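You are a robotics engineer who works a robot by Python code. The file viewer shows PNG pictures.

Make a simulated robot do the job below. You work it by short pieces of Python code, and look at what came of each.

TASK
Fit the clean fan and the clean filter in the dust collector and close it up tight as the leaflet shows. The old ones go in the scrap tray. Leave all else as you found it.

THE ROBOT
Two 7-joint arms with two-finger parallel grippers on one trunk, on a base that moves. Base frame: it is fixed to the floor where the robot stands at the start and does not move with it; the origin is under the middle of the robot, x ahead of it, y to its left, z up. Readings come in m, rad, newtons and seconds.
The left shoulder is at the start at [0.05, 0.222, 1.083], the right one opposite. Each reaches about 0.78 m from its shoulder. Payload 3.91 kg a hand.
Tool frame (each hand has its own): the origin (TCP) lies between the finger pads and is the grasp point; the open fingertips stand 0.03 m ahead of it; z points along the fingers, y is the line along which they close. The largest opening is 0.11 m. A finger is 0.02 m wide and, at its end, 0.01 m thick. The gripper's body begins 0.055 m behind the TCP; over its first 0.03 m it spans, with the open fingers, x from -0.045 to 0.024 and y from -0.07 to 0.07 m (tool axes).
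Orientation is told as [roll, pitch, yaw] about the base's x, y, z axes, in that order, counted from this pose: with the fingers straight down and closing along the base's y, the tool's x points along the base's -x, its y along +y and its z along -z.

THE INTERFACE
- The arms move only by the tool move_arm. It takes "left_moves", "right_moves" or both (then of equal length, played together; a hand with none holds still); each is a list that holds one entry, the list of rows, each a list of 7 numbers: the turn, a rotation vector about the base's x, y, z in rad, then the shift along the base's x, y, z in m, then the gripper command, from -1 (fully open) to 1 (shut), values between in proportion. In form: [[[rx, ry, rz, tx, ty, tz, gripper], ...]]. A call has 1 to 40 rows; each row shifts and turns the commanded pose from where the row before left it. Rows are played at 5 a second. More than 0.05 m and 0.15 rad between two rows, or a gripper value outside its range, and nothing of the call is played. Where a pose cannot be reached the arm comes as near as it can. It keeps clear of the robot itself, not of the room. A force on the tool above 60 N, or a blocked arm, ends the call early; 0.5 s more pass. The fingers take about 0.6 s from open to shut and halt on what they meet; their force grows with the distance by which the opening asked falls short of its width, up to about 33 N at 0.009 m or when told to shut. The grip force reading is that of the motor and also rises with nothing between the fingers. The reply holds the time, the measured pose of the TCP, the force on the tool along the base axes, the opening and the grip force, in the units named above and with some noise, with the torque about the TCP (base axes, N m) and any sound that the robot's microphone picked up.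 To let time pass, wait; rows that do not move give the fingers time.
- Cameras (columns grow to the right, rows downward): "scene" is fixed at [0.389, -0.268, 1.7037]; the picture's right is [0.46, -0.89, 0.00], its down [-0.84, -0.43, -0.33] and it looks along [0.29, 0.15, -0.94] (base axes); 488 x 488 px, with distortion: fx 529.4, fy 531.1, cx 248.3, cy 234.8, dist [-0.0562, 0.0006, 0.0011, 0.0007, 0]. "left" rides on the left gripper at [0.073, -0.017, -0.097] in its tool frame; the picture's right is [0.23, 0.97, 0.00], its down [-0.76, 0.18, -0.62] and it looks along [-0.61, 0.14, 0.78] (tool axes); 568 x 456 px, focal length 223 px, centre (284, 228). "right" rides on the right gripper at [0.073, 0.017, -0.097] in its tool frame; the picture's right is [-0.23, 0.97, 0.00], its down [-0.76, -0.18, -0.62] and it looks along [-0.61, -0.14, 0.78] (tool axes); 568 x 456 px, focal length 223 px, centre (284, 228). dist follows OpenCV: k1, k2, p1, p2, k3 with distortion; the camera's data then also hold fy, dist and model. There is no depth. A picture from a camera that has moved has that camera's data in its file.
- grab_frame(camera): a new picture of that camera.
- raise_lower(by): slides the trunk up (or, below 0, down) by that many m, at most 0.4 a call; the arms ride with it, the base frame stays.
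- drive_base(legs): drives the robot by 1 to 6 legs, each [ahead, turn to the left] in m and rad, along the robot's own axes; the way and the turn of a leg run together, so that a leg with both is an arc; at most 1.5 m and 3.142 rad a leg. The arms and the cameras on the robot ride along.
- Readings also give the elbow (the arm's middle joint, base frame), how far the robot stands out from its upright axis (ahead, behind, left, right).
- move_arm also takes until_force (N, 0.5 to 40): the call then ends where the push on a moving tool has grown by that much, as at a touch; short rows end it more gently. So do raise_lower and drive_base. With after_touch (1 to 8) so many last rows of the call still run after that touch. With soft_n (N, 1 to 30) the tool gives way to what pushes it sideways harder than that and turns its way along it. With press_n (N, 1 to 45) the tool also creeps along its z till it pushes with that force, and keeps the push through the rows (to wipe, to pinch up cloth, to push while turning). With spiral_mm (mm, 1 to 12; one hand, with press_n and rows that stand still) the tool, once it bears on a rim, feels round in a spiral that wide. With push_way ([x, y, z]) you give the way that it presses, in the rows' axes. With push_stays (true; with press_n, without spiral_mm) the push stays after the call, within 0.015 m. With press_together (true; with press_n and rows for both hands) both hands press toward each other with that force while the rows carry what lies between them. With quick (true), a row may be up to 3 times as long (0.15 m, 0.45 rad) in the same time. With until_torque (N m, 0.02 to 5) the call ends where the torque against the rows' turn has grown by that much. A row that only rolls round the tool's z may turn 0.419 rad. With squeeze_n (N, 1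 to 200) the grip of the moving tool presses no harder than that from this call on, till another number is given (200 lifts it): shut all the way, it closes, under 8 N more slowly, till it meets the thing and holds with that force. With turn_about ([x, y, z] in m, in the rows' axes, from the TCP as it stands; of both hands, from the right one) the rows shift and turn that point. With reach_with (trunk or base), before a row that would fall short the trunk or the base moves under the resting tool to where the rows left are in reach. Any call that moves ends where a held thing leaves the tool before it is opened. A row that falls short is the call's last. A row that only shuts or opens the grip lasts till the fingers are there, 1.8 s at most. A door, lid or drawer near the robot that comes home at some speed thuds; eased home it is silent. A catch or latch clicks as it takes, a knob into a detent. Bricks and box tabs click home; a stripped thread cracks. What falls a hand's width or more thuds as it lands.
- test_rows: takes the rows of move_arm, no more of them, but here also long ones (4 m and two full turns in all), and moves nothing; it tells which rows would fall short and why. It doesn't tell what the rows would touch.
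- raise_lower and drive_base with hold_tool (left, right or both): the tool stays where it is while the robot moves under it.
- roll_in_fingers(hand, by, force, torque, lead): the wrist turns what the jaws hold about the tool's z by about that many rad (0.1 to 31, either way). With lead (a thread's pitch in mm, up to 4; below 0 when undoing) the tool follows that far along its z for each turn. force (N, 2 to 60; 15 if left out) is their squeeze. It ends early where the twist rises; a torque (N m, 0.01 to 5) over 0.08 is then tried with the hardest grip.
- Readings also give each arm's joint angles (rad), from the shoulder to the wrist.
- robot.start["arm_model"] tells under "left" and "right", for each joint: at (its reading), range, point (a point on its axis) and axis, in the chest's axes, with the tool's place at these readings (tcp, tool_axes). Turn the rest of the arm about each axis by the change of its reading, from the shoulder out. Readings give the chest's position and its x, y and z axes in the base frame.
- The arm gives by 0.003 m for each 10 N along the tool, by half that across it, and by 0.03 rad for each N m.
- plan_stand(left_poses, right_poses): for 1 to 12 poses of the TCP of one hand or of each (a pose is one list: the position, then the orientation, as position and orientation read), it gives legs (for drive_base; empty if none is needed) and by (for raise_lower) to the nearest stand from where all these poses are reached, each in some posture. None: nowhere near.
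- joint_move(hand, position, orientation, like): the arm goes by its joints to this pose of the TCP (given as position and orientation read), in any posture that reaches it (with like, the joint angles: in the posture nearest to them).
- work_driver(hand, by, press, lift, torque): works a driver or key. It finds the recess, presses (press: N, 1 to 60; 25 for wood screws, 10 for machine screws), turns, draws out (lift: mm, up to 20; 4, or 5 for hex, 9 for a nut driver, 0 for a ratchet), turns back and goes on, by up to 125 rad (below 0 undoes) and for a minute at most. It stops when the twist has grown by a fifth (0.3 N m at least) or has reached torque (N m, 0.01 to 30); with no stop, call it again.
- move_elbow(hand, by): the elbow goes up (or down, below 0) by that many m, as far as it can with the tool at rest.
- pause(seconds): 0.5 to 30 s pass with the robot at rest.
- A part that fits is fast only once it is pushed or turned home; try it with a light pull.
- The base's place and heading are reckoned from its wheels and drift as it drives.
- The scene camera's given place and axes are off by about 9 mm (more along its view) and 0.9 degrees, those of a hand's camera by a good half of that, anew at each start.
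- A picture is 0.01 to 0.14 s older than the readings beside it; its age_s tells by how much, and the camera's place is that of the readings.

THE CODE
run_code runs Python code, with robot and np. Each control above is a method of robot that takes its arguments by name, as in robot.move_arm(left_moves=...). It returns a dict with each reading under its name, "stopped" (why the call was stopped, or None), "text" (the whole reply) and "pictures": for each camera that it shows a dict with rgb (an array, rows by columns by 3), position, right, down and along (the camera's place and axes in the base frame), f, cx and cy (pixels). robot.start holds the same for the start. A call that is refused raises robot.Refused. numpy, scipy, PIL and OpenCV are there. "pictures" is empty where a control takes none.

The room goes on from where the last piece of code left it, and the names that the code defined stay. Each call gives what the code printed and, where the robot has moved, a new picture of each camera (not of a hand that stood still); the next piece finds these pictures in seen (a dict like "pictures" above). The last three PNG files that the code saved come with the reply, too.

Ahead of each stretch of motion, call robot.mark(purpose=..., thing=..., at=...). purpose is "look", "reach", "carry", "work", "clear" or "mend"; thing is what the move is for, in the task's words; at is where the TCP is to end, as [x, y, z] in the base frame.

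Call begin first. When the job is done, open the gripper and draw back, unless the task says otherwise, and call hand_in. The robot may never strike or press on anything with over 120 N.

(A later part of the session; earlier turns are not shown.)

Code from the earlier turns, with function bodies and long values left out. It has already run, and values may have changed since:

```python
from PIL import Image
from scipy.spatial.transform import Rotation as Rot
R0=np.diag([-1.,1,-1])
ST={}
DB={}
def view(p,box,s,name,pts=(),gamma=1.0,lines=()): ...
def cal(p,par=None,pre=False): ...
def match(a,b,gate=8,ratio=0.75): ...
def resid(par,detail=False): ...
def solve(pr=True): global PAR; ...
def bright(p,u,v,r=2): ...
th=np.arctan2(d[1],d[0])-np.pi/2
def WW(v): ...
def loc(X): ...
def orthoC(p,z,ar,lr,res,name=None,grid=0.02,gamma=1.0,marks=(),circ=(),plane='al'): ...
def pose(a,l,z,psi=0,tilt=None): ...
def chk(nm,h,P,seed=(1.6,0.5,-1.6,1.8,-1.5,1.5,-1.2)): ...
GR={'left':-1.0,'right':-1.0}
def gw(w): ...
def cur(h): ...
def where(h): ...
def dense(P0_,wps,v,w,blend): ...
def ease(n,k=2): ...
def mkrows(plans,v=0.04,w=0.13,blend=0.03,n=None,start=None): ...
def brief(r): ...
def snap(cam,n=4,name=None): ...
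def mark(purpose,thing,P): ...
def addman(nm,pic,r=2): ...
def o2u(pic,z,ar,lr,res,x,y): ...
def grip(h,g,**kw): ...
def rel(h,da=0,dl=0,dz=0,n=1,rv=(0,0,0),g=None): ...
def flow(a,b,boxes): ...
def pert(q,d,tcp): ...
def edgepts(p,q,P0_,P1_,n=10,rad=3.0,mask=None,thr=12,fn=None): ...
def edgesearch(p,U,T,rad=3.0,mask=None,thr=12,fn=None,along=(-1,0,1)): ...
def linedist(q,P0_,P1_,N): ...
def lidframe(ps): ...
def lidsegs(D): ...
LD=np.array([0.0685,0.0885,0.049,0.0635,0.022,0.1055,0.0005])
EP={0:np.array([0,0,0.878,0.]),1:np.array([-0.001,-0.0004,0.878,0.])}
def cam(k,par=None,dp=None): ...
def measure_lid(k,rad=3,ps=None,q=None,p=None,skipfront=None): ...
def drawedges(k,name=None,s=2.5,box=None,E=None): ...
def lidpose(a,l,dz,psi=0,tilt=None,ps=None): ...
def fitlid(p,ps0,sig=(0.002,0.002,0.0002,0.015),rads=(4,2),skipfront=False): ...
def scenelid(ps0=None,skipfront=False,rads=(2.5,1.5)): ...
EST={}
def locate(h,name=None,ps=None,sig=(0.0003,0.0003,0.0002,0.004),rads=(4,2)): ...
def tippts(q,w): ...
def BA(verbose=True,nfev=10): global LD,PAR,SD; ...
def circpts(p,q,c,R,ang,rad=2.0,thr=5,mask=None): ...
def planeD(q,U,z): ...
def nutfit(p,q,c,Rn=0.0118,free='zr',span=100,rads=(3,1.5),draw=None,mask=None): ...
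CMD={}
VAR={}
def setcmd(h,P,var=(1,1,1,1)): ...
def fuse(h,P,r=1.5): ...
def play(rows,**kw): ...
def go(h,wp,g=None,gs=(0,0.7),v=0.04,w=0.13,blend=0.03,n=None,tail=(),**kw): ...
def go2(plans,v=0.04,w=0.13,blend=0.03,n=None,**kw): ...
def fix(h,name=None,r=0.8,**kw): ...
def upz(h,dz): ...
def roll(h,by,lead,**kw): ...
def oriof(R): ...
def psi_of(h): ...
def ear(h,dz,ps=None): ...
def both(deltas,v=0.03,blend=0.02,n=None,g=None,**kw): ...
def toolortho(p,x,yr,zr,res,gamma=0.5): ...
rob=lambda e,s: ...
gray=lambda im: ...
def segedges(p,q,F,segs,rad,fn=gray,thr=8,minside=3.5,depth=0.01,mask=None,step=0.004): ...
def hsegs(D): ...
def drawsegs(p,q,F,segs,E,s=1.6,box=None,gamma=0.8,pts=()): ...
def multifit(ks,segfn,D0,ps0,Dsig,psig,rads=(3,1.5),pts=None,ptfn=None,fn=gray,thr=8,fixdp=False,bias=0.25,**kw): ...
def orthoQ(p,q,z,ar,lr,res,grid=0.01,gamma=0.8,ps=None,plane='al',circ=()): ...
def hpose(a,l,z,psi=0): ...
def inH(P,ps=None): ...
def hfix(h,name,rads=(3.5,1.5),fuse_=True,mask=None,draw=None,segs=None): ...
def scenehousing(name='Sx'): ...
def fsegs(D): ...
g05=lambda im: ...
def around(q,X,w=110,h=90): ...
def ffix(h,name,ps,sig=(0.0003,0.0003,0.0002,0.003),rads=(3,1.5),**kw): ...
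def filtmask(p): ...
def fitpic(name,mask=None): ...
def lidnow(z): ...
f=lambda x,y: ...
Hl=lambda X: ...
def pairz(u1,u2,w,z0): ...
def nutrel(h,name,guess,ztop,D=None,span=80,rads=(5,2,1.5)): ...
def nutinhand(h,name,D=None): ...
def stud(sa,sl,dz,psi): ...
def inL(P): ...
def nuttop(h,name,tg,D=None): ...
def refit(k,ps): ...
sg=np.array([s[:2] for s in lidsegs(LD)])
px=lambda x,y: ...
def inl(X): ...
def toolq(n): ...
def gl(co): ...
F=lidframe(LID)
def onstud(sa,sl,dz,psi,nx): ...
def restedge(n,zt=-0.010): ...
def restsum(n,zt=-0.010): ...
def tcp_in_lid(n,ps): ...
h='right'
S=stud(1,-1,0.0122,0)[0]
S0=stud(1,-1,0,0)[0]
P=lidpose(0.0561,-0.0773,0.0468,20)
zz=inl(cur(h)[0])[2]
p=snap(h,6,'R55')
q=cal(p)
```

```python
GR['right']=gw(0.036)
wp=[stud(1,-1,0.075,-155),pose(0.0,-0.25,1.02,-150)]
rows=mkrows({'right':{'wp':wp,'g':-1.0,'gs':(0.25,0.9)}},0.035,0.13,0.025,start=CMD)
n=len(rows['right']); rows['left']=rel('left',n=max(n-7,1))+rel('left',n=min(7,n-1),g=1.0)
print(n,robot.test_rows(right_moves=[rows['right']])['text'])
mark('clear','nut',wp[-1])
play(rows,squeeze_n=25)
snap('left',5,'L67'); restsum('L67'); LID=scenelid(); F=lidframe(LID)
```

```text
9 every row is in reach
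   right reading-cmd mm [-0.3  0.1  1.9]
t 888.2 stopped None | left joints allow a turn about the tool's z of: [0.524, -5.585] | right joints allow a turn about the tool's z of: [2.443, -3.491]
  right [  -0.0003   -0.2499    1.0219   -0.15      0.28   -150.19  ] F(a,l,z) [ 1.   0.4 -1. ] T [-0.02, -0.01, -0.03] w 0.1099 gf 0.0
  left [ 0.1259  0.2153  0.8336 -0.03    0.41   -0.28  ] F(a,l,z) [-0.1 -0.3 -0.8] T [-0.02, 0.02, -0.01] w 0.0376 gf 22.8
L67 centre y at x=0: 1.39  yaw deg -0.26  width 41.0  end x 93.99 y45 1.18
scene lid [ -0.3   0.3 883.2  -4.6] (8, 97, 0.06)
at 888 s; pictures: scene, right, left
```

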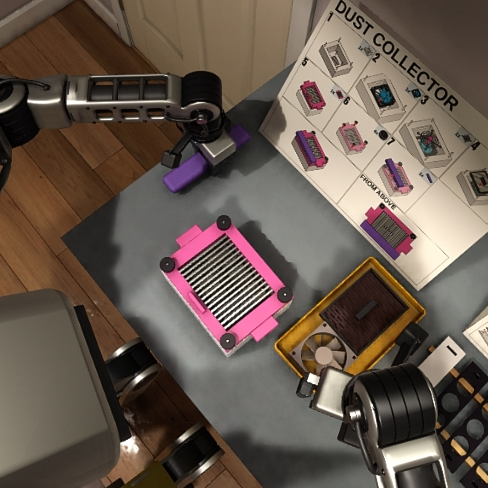

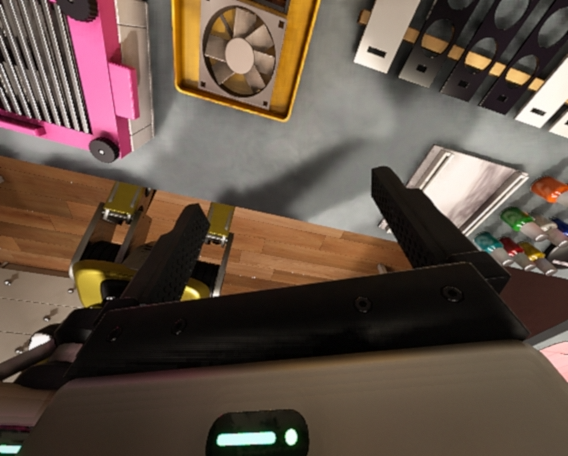

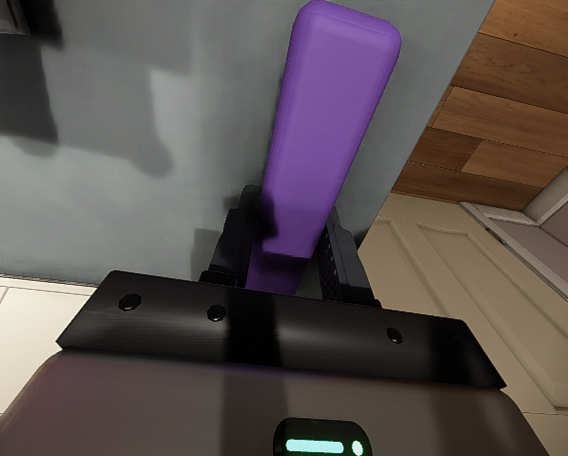

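```python
h='left'
X0=loc(CMD[h][0])
wp=[pose(X0[0],X0[1],0.952,0),lidpose(-0.0573,0.0016,0.070,89.7),lidpose(-0.0573,0.0016,0.051,89.7)]
rows=mkrows({h:{'wp':wp}},0.035,0.13,0.03,start=CMD)
print(len(rows[h]),GR,robot.test_rows(left_moves=[rows[h]])['text'])
mark('carry','hand rest',lidpose(-0.0573,0.0016,0.0335,89.7))
play(rows)
def fixrest(name):
    p=snap(h,4,name); x,E,qu=fitlid(p,LID,(0.0003,0.0003,0.0002,0.003),(4,2),True)
    X=p['tcp']+x[:3]; R=Rot.from_rotvec(x[3:6]).as_matrix()@p['Rt']
    Rz=Rot.from_euler('z',-x[9]).as_matrix(); X=WW(LID[:3])+Rz@(X-WW((LID+x[6:])[:3])); R=Rz@R
    EST[h]=(X,R); p['q']=pert(cal(p),np.r_[X-p['tcp'],Rot.from_matrix(R@p['Rt'].T).as_rotvec()],p['tcp'])
    Rl=Rot.from_euler('z',th+LID[3]).as_matrix()
    print('hand in lid',inl(X).round(1),Rot.from_matrix(Rl.T@R@R0.T).as_euler('xyz',degrees=True).round(2),qu,(x*1000).round(1),'cmd',inl(CMD[h][0]).round(1),'read',inl(p['tcp']).round(1))
    restsum(name); return p
p=fixrest('L68')
view(p['q'],(0,0,568,300),2,'a.png',gamma=0.7,lines=list(F(sg)))
```

```text
18 {'left': 1.0, 'right': -1.0} every row is in reach
   left reading-cmd mm [ 1.8  0.9 -1.6]
t 892.2 stopped None | left joints allow a turn about the tool's z of: [2.967, -2.967]
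  left [-0.0558  0.003   0.9326  0.14    0.48   89.2   ] F(a,l,z) [-0.7 -0.2 -0.2] T [-0.01, -0.04, 0.0] w 0.0376 gf 22.4
hand in lid [-55.5   3.6  49.4] [ 0.13  0.49 89.49] (4, 76, 0.08) [ 0.4  0.9  0.  -0.2 -0.   0.3 -0.  -0.1 -0.  -0.1] cmd [-57.    1.7  50.7] read [-55.5   2.5  49.4]
L68 centre y at x=0: 0.82  yaw deg 0.32  width 41.4  end x 93.98 y45 1.07
at 892 s; pictures: scene, left, a.png
```

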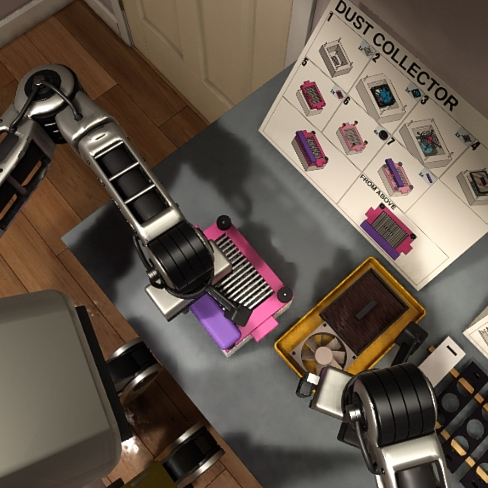

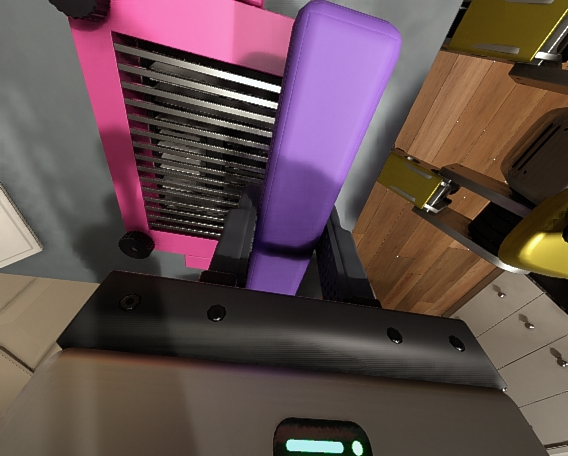

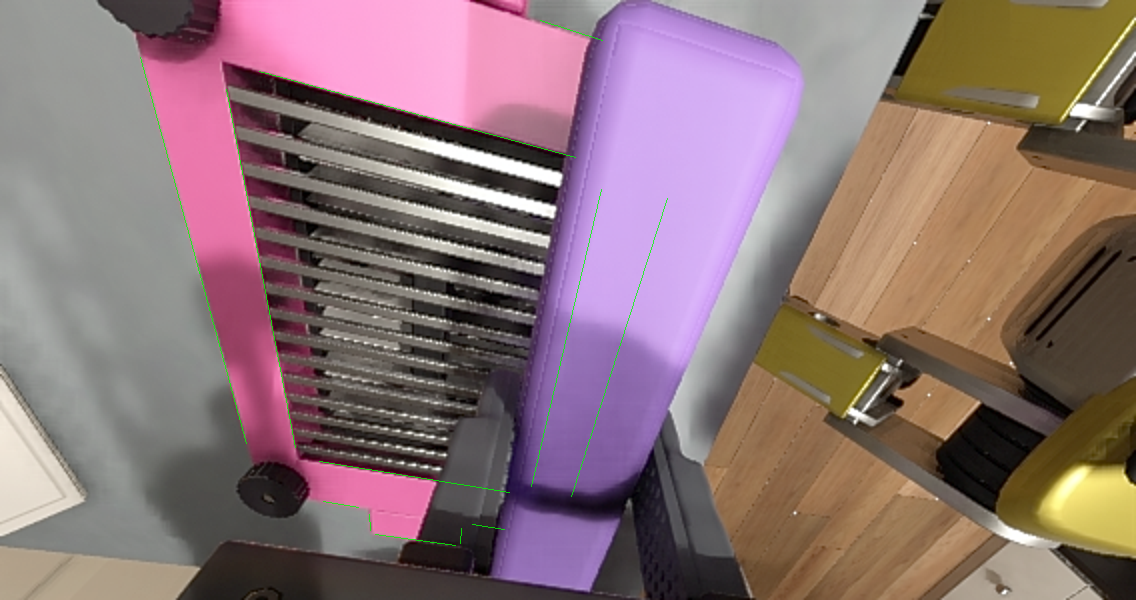

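```python
for n,e in [('L3',0),('L4',0),('L5',1)]:
    pp=DB[n]; x,E,qu=fitlid(pp,EP[e],(0.001,0.001,0.0002,0.005),(4,2),True); ps=EP[e]+x[6:]
    X=pp['tcp']+x[:3]; R=Rot.from_rotvec(x[3:6]).as_matrix()@pp['Rt']; Rl=Rot.from_euler('z',th+ps[3]).as_matrix()
    print(n,((Rl.T@(X-WW(ps[:3])))*1000).round(2),Rot.from_matrix(Rl.T@R@R0.T).as_euler('xyz',degrees=True).round(2),qu)
CMD[h]=(EST[h][0].copy(),EST[h][1].copy()); VAR[h]=np.r_[0.2,0.2,0.3,0.2]
P=lidpose(-0.0576,0.0016,0.0440,89.85,tilt=(0.1,0.15))
go(h,[P],v=0.003,until_force=3)
p=fixrest('L69')
```

```text
L3 [-60.73   1.36  34.66] [ 0.1   0.07 89.63] (4, 74, 0.08)
L4 [-57.71   1.2   34.05] [ 0.17 -0.11 89.87] (4, 76, 0.06)
L5 [-57.71   1.53  44.13] [ 0.18 -0.07 89.9 ] (4, 77, 0.07)
   left reading-cmd mm [-0.6 -0.7 -0.3]
t 893.6 stopped None | left joints allow a turn about the tool's z of: [2.967, -2.967]
  left [-0.0585  0.0015  0.9269  0.15   -0.23   89.24  ] F(a,l,z) [ 0.4  0.5 -1.1] T [0.01, 0.01, 0.02] w 0.0376 gf 22.0
hand in lid [-58.3   0.9  43.9] [ 0.14 -0.21 89.52] (4, 76, 0.07) [-0.1  0.   0.1 -0.3 -0.1  0.   0.  -0.  -0.  -0.1] cmd [-57.7   1.5  44. ] read [-58.2   0.9  43.7]
L69 centre y at x=0: 0.90  yaw deg 0.33  width 41.2  end x 93.98 y45 1.17
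at 894 s; pictures: scene, left
```

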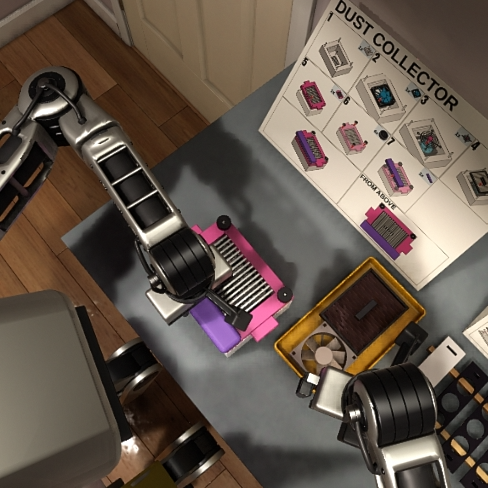

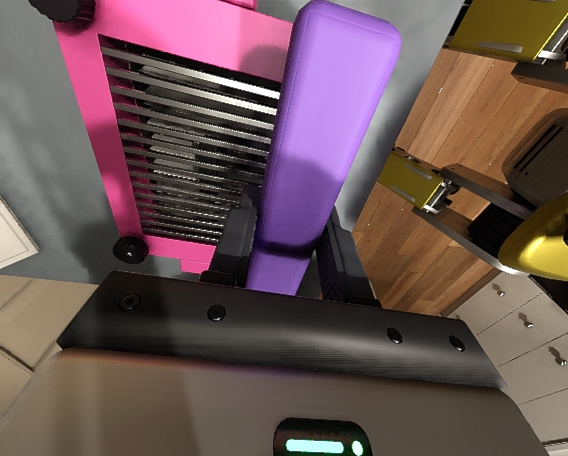

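```python
CMD[h]=(EST[h][0].copy(),EST[h][1].copy())
r=play({h:rel(h,da=0.0005,dl=0.0005,dz=-0.0015,n=1,rv=(0,0,0.004))+rel(h,dz=-0.0105,n=7)},until_force=5)
p=fixrest('L70')
```

```text
left reading-cmd mm [0.7 0.8 2.9]
t 896.0 stopped stopped in row 8 (left hand): the force on the tool changed by as much as was asked; the commanded pose now lies on the row's line, as far along as the tool got | left joints allow a turn about the tool's z of: [2.967, -2.967] | stopped in row 8 (left hand): the force on the tool changed by as much as was asked; the commanded pose now lies on the row's line, as far along as the tool got
  left [-0.0574  0.0028  0.9179  0.22   -0.44   89.69  ] F(a,l,z) [-2.5  2.6  0.6] T [0.06, 0.05, -0.03] w 0.0376 gf 22.6
hand in lid [-57.4   1.   33.9] [ 0.22 -0.38 89.97] (4, 78, 0.08) [-0.7 -0.9 -0.7 -1.   0.5 -0.1  0.   0.1  0.  -0.4] cmd [-57.6   1.6  34.7] read [-57.1   2.2  34.7]
L70 centre y at x=0: 1.15  yaw deg 0.09  width 41.1  end x 93.97 y45 1.23
at 896 s; pictures: scene, left
```

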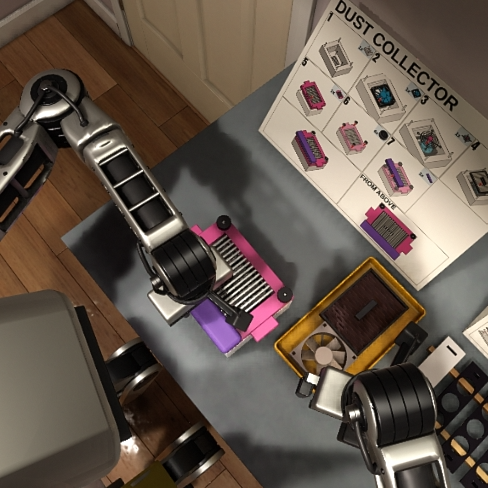

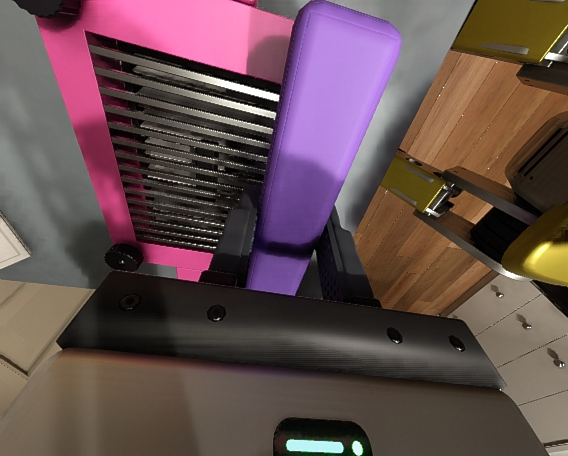

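```python
mark('work','hand rest',lidpose(-0.0575,0.0013,0.0333,89.9))
r=play({h:rel(h,n=8)},press_n=22)
print([l for l in r['text'].split('\n') if not l.startswith('right')])
p=fixrest('L71')
```

```text
left reading-cmd mm [ 0.6 -0.1 -2. ]
t 897.8 stopped None | left_mean force: [-1.28, 6.76, 17.78] | right_mean force: [-0.04, 0.07, 0.1] | left joints allow a turn about the tool's z of: [2.967, -2.967] | heard: snap
  left [-0.0573  0.0021  0.9159 -0.11   -0.09   89.68  ] F(a,l,z) [-4.1  6.3 22.4] T [0.03, 0.14, -0.02] w 0.0376 gf 22.4
['time: 897.8', 'left_position: [0.5025, -0.127, 0.9149]', 'left_orientation: [0.001, -0.001, 1.145]', 'left_contact_force: [-1.2, 7.4, 22.4]', 'left_mean force: [-1.28, 6.76, 17.78]', 'left_ft_torque: [0.03, 0.14, -0.02]', 'left_width: 0.0376', 'left_gripper_force: 22.4', 'left_joint angles: [1.541, 0.475, -1.471, 2.112, -1.546, 1.662, 0.075]', 'left_elbow: [0.6253, 0.1306, 1.0796]', "left joints allow a turn about the tool's z of: [2.967, -2.967]", 'trunk travel left (down, up): [-0.327, 0.155]', 'robot x, y, heading: [0.1874, -0.0399, -0.432]', 'stands out: [0.481, 0.293, 0.398, 0.504]', 'chest position: [0.1855, -0.0388, 1.0859]', 'chest axes: [[0.9072, -0.4208, 0.0015], [0.4208, 0.9072, -0.0004], [-0.0012, 0.001, 1.0]]', 'heard: snap']
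hand in lid [-57.7   1.5  32. ] [-0.11 -0.05 89.96] (4, 76, 0.07) [-0.6  0.3 -0.6 -0.5  0.3  0.1  0.1 -0.   0.  -0.2] cmd [-57.4   1.6  32.7] read [-57.    1.5  32.7]
L71 centre y at x=0: 1.28  yaw deg 0.10  width 41.1  end x 94.03 y45 1.36
at 898 s; pictures: scene
```

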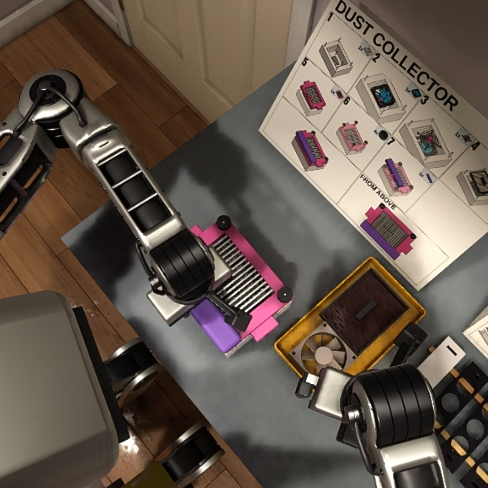

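```python
r=robot.grab_frame(camera='left'); print(r['text'][:900])
```

```text
taken
at 898 s; pictures: none, as the robot has not moved
```

```python
r=robot.pause(seconds=0.5); r['_h']=('left',); brief(r); print(inl(cur(h)[0]))
```

```text
t 898.3 stopped None | left_mean force: [-1.53, 6.71, 21.61] | right_mean force: [-0.01, 0.04, 0.1]
  left [-0.0573  0.002   0.9159 -0.11   -0.09   89.69  ] F(a,l,z) [-4.8  6.6 21.1] T [0.0, 0.11, -0.04] w 0.0376 gf 22.5
[-56.97841708   1.41470937  32.68055722]
at 898 s; pictures: scene
```

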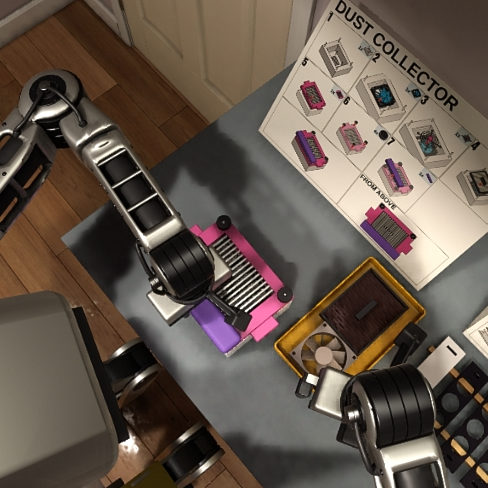

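```python
r=play({h:rel(h,dz=0.0012,n=2)+rel(h,n=2)}); print(inl(cur(h)[0]))
```

```text
left reading-cmd mm [ 0.4 -0.2 -1.2]
t 899.2 stopped None | left_mean force: [1.06, 7.91, 19.13] | right_mean force: [0.22, 0.06, 0.09] | left joints allow a turn about the tool's z of: [2.967, -2.793]
  left [-0.0573  0.002   0.9159 -0.12   -0.1    89.7   ] F(a,l,z) [-2.4  6.6 19.4] T [0.02, 0.11, -0.09] w 0.0376 gf 23.0
[-57.06224994   1.39091326  32.69254459]
at 899 s; pictures: scene
```

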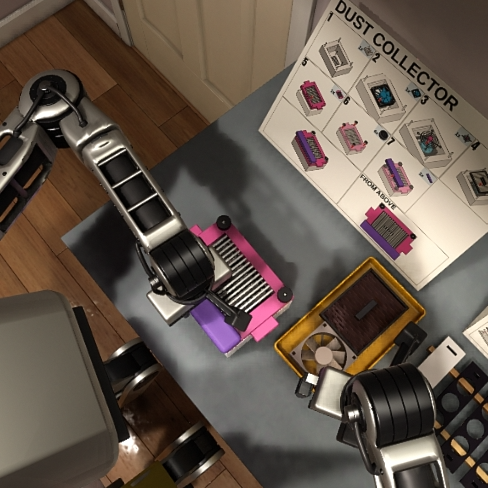

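```python
r=play({h:rel(h,dz=0.0055,dl=0.0006,n=4)+rel(h,n=2)}); print(inl(cur(h)[0]))
fz=r['left_mean force'][2] if 'left_mean force' in r else r['left_contact_force'][2]
print(fz)
```

```text
left reading-cmd mm [ 0.3 -0.7 -6.1]
t 900.5 stopped None | left_mean force: [-1.69, 4.68, 4.64] | right_mean force: [-0.01, 0.0, -0.04] | left joints allow a turn about the tool's z of: [2.967, -2.967]
  left [-0.0573  0.002   0.9159 -0.08   -0.11   89.7   ] F(a,l,z) [-3.7  3.7  3.1] T [-0.18, -0.01, -0.02] w 0.0376 gf 22.6
[-57.02606018   1.44298129  32.71013251]
4.64
at 901 s; pictures: scene
```

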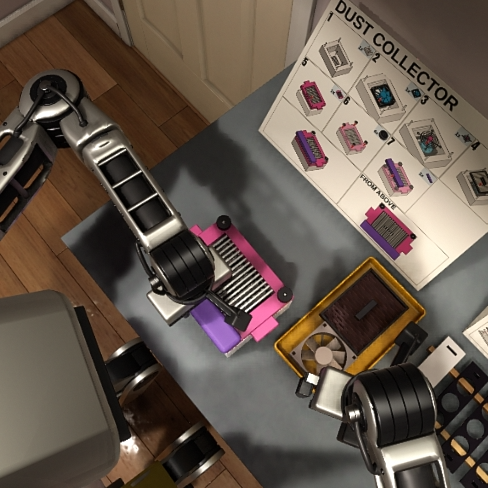

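```python
r=play({h:rel(h,dz=0.0026,da=-0.0005,dl=0.0005,n=3)+rel(h,n=3)}); print(inl(cur(h)[0]))
p=fixrest('L72')
```

```text
left reading-cmd mm [ 0.7 -1.  -6.6]
t 901.8 stopped None | left_mean force: [-1.32, 3.73, -0.45] | right_mean force: [0.08, -0.09, 0.19] | left joints allow a turn about the tool's z of: [2.967, -2.967]
  left [-0.0573  0.002   0.9159 -0.08   -0.11   89.7   ] F(a,l,z) [-2.6  3.3 -0.1] T [-0.17, -0.03, -0.06] w 0.0376 gf 22.7
[-57.04281695   1.44214009  32.71240726]
hand in lid [-57.7   1.5  32. ] [-0.08 -0.08 89.99] (4, 78, 0.07) [-0.5  0.3 -0.7 -0.5  0.3  0.1  0.1 -0.   0.  -0.2] cmd [-57.7   2.3  37.5] read [-57.    1.4  32.7]
L72 centre y at x=0: 1.19  yaw deg 0.19  width 41.2  end x 94.04 y45 1.34
at 902 s; pictures: scene
```

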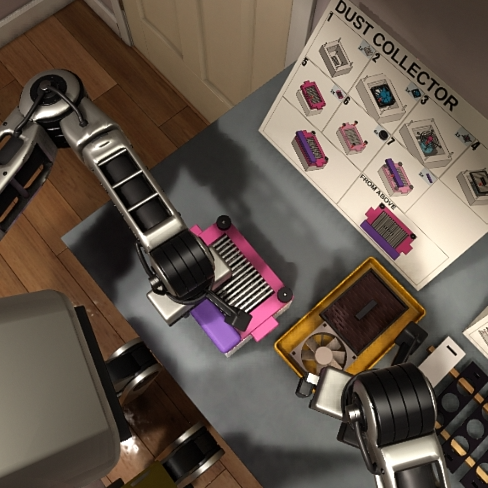

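```python
r=play({h:rel(h,dz=0.0018,da=-0.0003,dl=0.0004,n=2)+rel(h,n=3)}); print(inl(cur(h)[0]))
p=fixrest('L73')
```

```text
left reading-cmd mm [ 0.4 -1.8 -6.9]
t 902.9 stopped None | left_mean force: [-0.29, 0.44, -5.68] | right_mean force: [-0.13, 0.07, 0.22] | left joints allow a turn about the tool's z of: [2.967, -2.967]
  left [-0.0578  0.0014  0.9156  0.06   -0.07   89.82  ] F(a,l,z) [-1.2  0.7 -5.5] T [-0.12, -0.01, -0.03] w 0.0376 gf 22.8
[-57.53736895   0.8482045   32.40069976]
hand in lid [-57.7   1.5  32.4] [ 0.04 -0.05 90.  ] (4, 78, 0.11) [ 0.1  0.5 -0.  -0.4 -0.2 -0.3  0.  -0.1  0.   1.1] cmd [-57.9   2.4  37.7] read [-57.5   0.8  32.4]
L73 centre y at x=0: 1.28  yaw deg 0.11  width 41.2  end x 94.04 y45 1.36
at 903 s; pictures: scene
```

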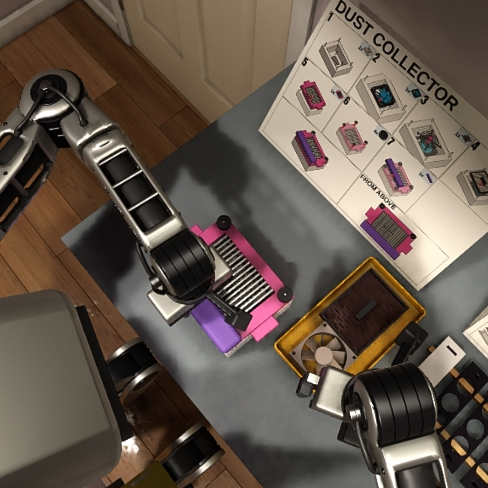

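```python
endP=pose(-0.02,0.24,1.03,90)
mark('clear','hand rest',endP)
play({h:rel(h,dz=-0.0018,n=1)+rel(h,n=4,g=gw(0.062))})
print(GR)
CMD[h]=cur(h); VAR[h]=np.r_[1.,1.,1.,1.]
wp=[upz(h,0.085),endP]
rows=mkrows({h:{'wp':wp,'g':-1.0,'gs':(0.3,0.9)}},0.035,0.13,0.03,start=CMD)
print(len(rows[h]),robot.test_rows(left_moves=[rows[h]])['text'])
if ST['left_width']>0.055: play(rows)
ps_=snap('scene',6,'S15'); Image.fromarray(ps_['rgb']).resize((1220,1220),Image.BICUBIC).save('a.png')
W_=Image.new('RGB',(976*2,976))
for i,n in enumerate(['S1','S15']): W_.paste(Image.fromarray(DB[n]['rgb']).resize((976,976),Image.BICUBIC),(976*i,0))
W_.save('b.png')
```

```text
left reading-cmd mm [-0.5 -0.4 -2.6]
t 904.2 stopped None | left_mean force: [0.08, -0.34, 0.12] | right_mean force: [-0.14, 0.02, 0.03] | left joints allow a turn about the tool's z of: [2.967, -2.967]
  left [-0.0587  0.0026  0.9165 -0.21   -0.52   89.78  ] F(a,l,z) [-0.   0.5  0. ] T [0.01, -0.03, 0.01] w 0.0626 gf 0.1
{'left': -0.1272727272727272, 'right': -1.0}
12 every row is in reach
   left reading-cmd mm [ 0.7 -1.6 -2.1]
t 907.0 stopped None | left joints allow a turn about the tool's z of: [2.269, -3.665]
  left [-0.0193  0.2384  1.0279  0.17    0.2    89.82  ] F(a,l,z) [-0.1  0.8  0.1] T [0.0, 0.02, 0.02] w 0.11 gf 0.1
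at 907 s; pictures: scene, left, a.png, b.png
```

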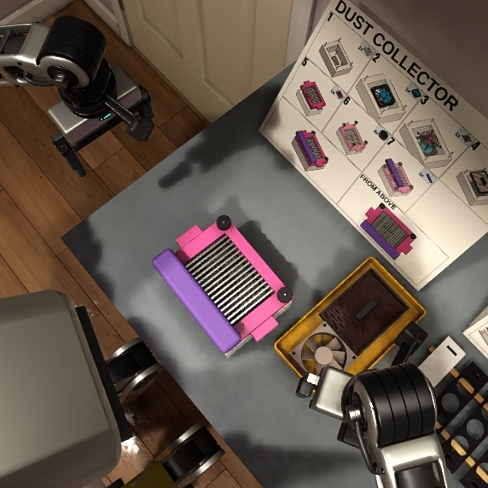

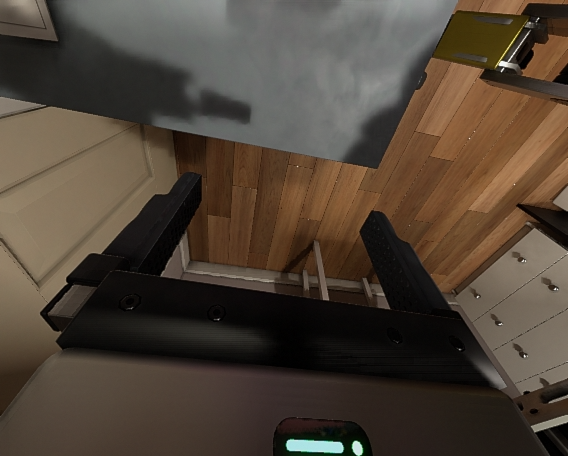

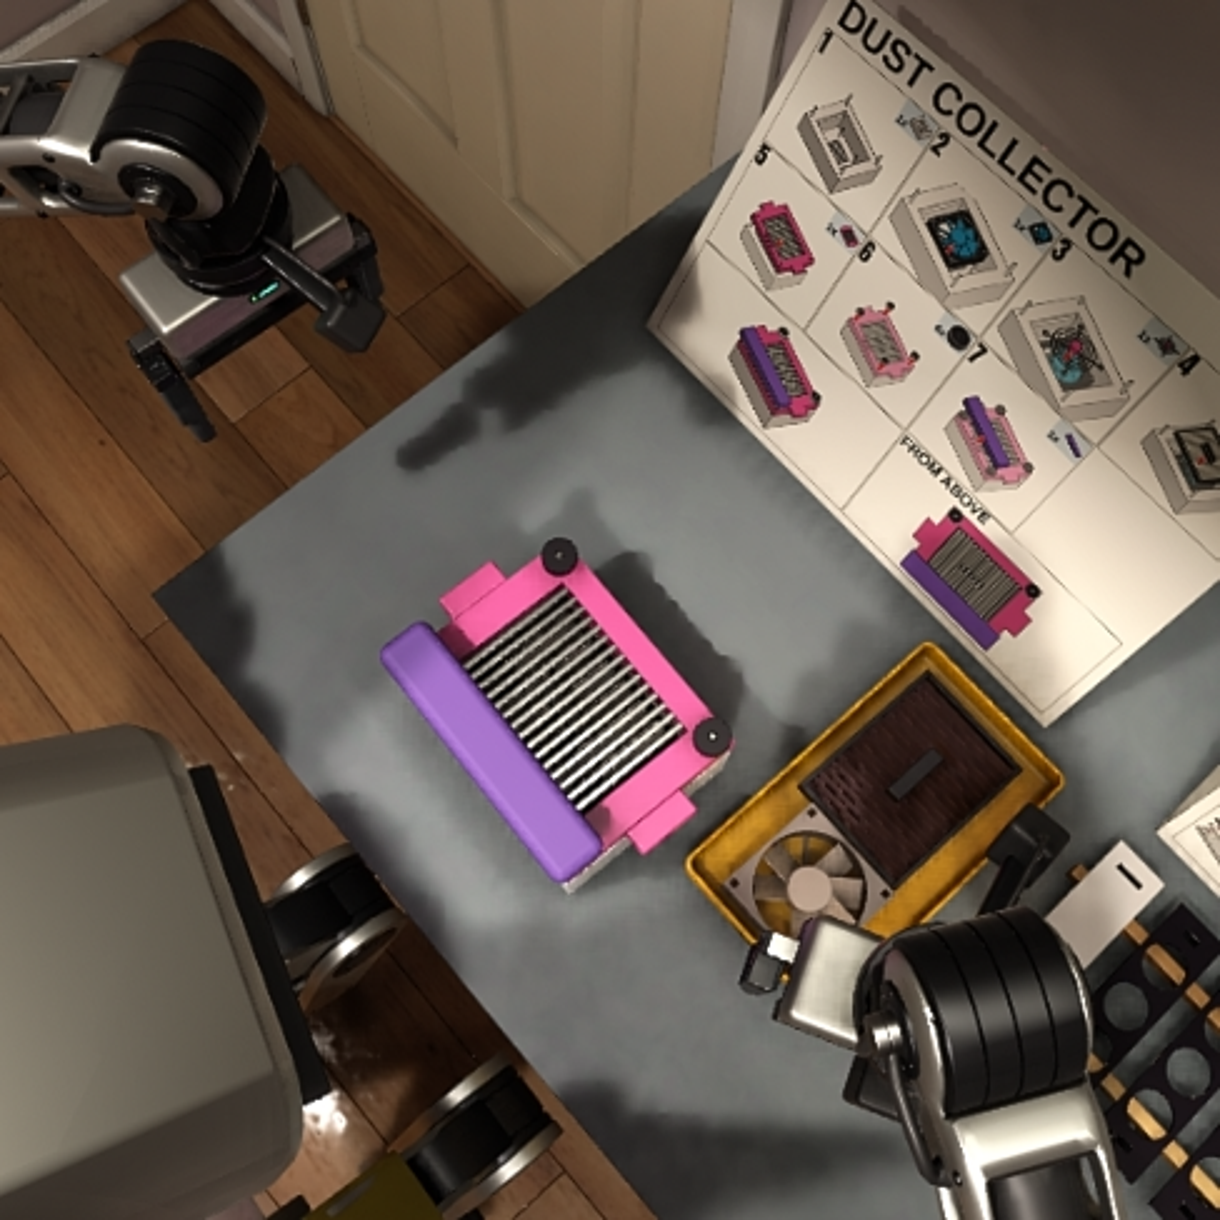

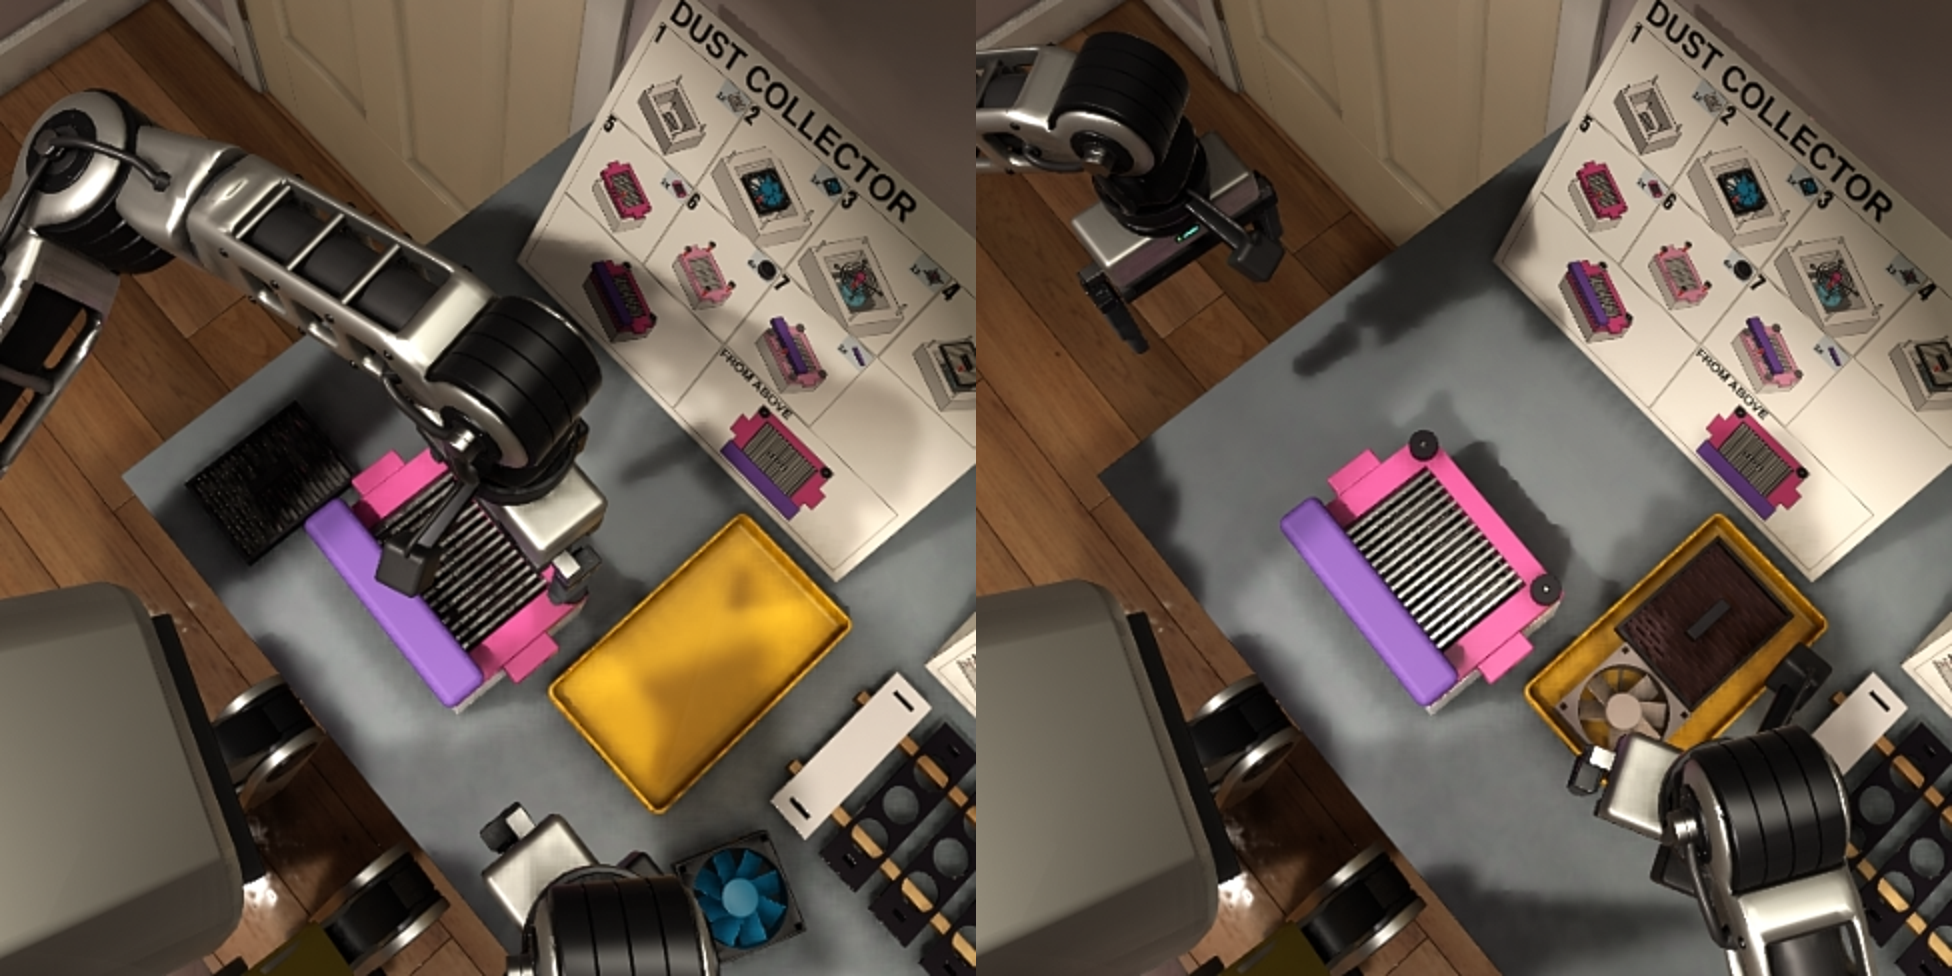

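```python
p=snap('right',8,'R56'); view(cal(p),(0,0,340,190),4,'a.png',gamma=0.8); print(scenelid(skipfront=True))
```

```text
scene lid [ -0.3   0.2 883.2  -3.6] (6, 62, 0.04)
[-0.00028628  0.0002069   0.88320654 -0.00363933]
at 907 s; pictures: a.png
```

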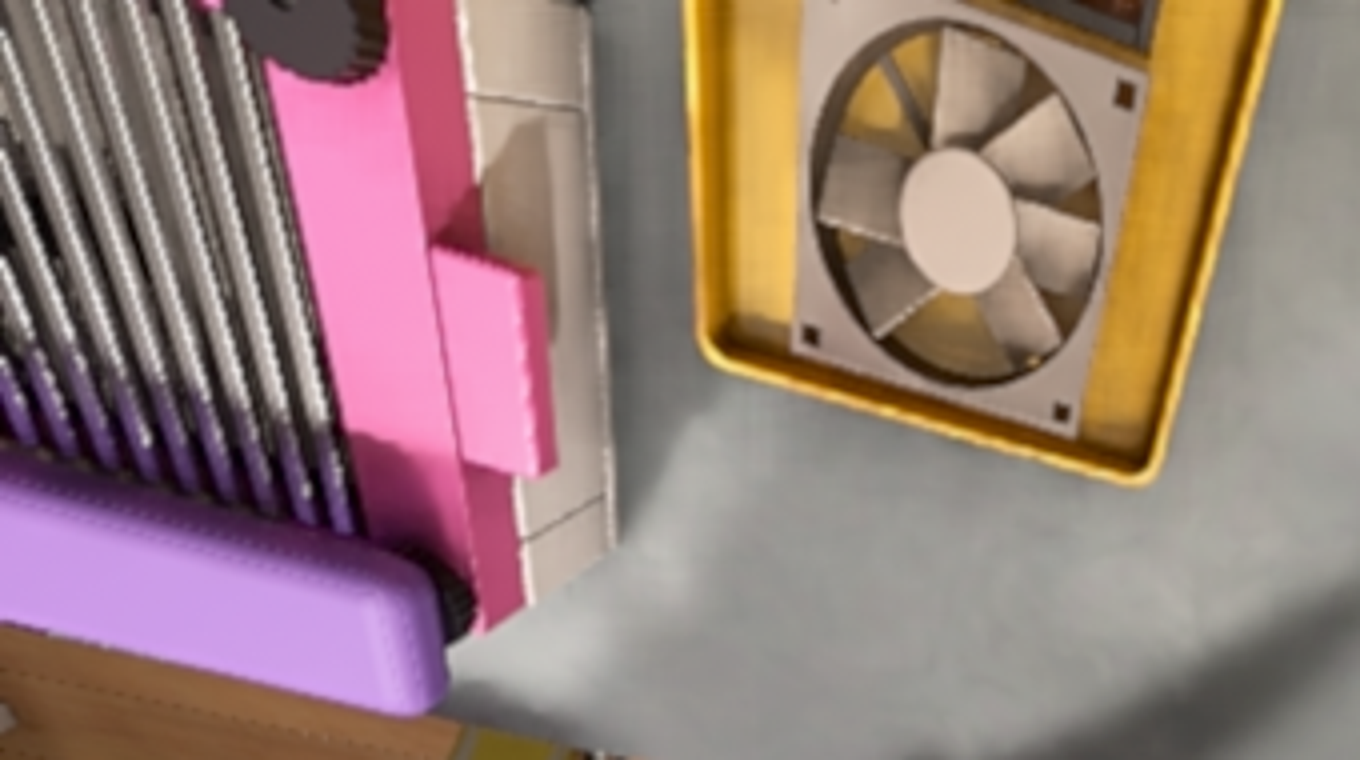

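Request:
hand_in()

```text
Handed in.
```

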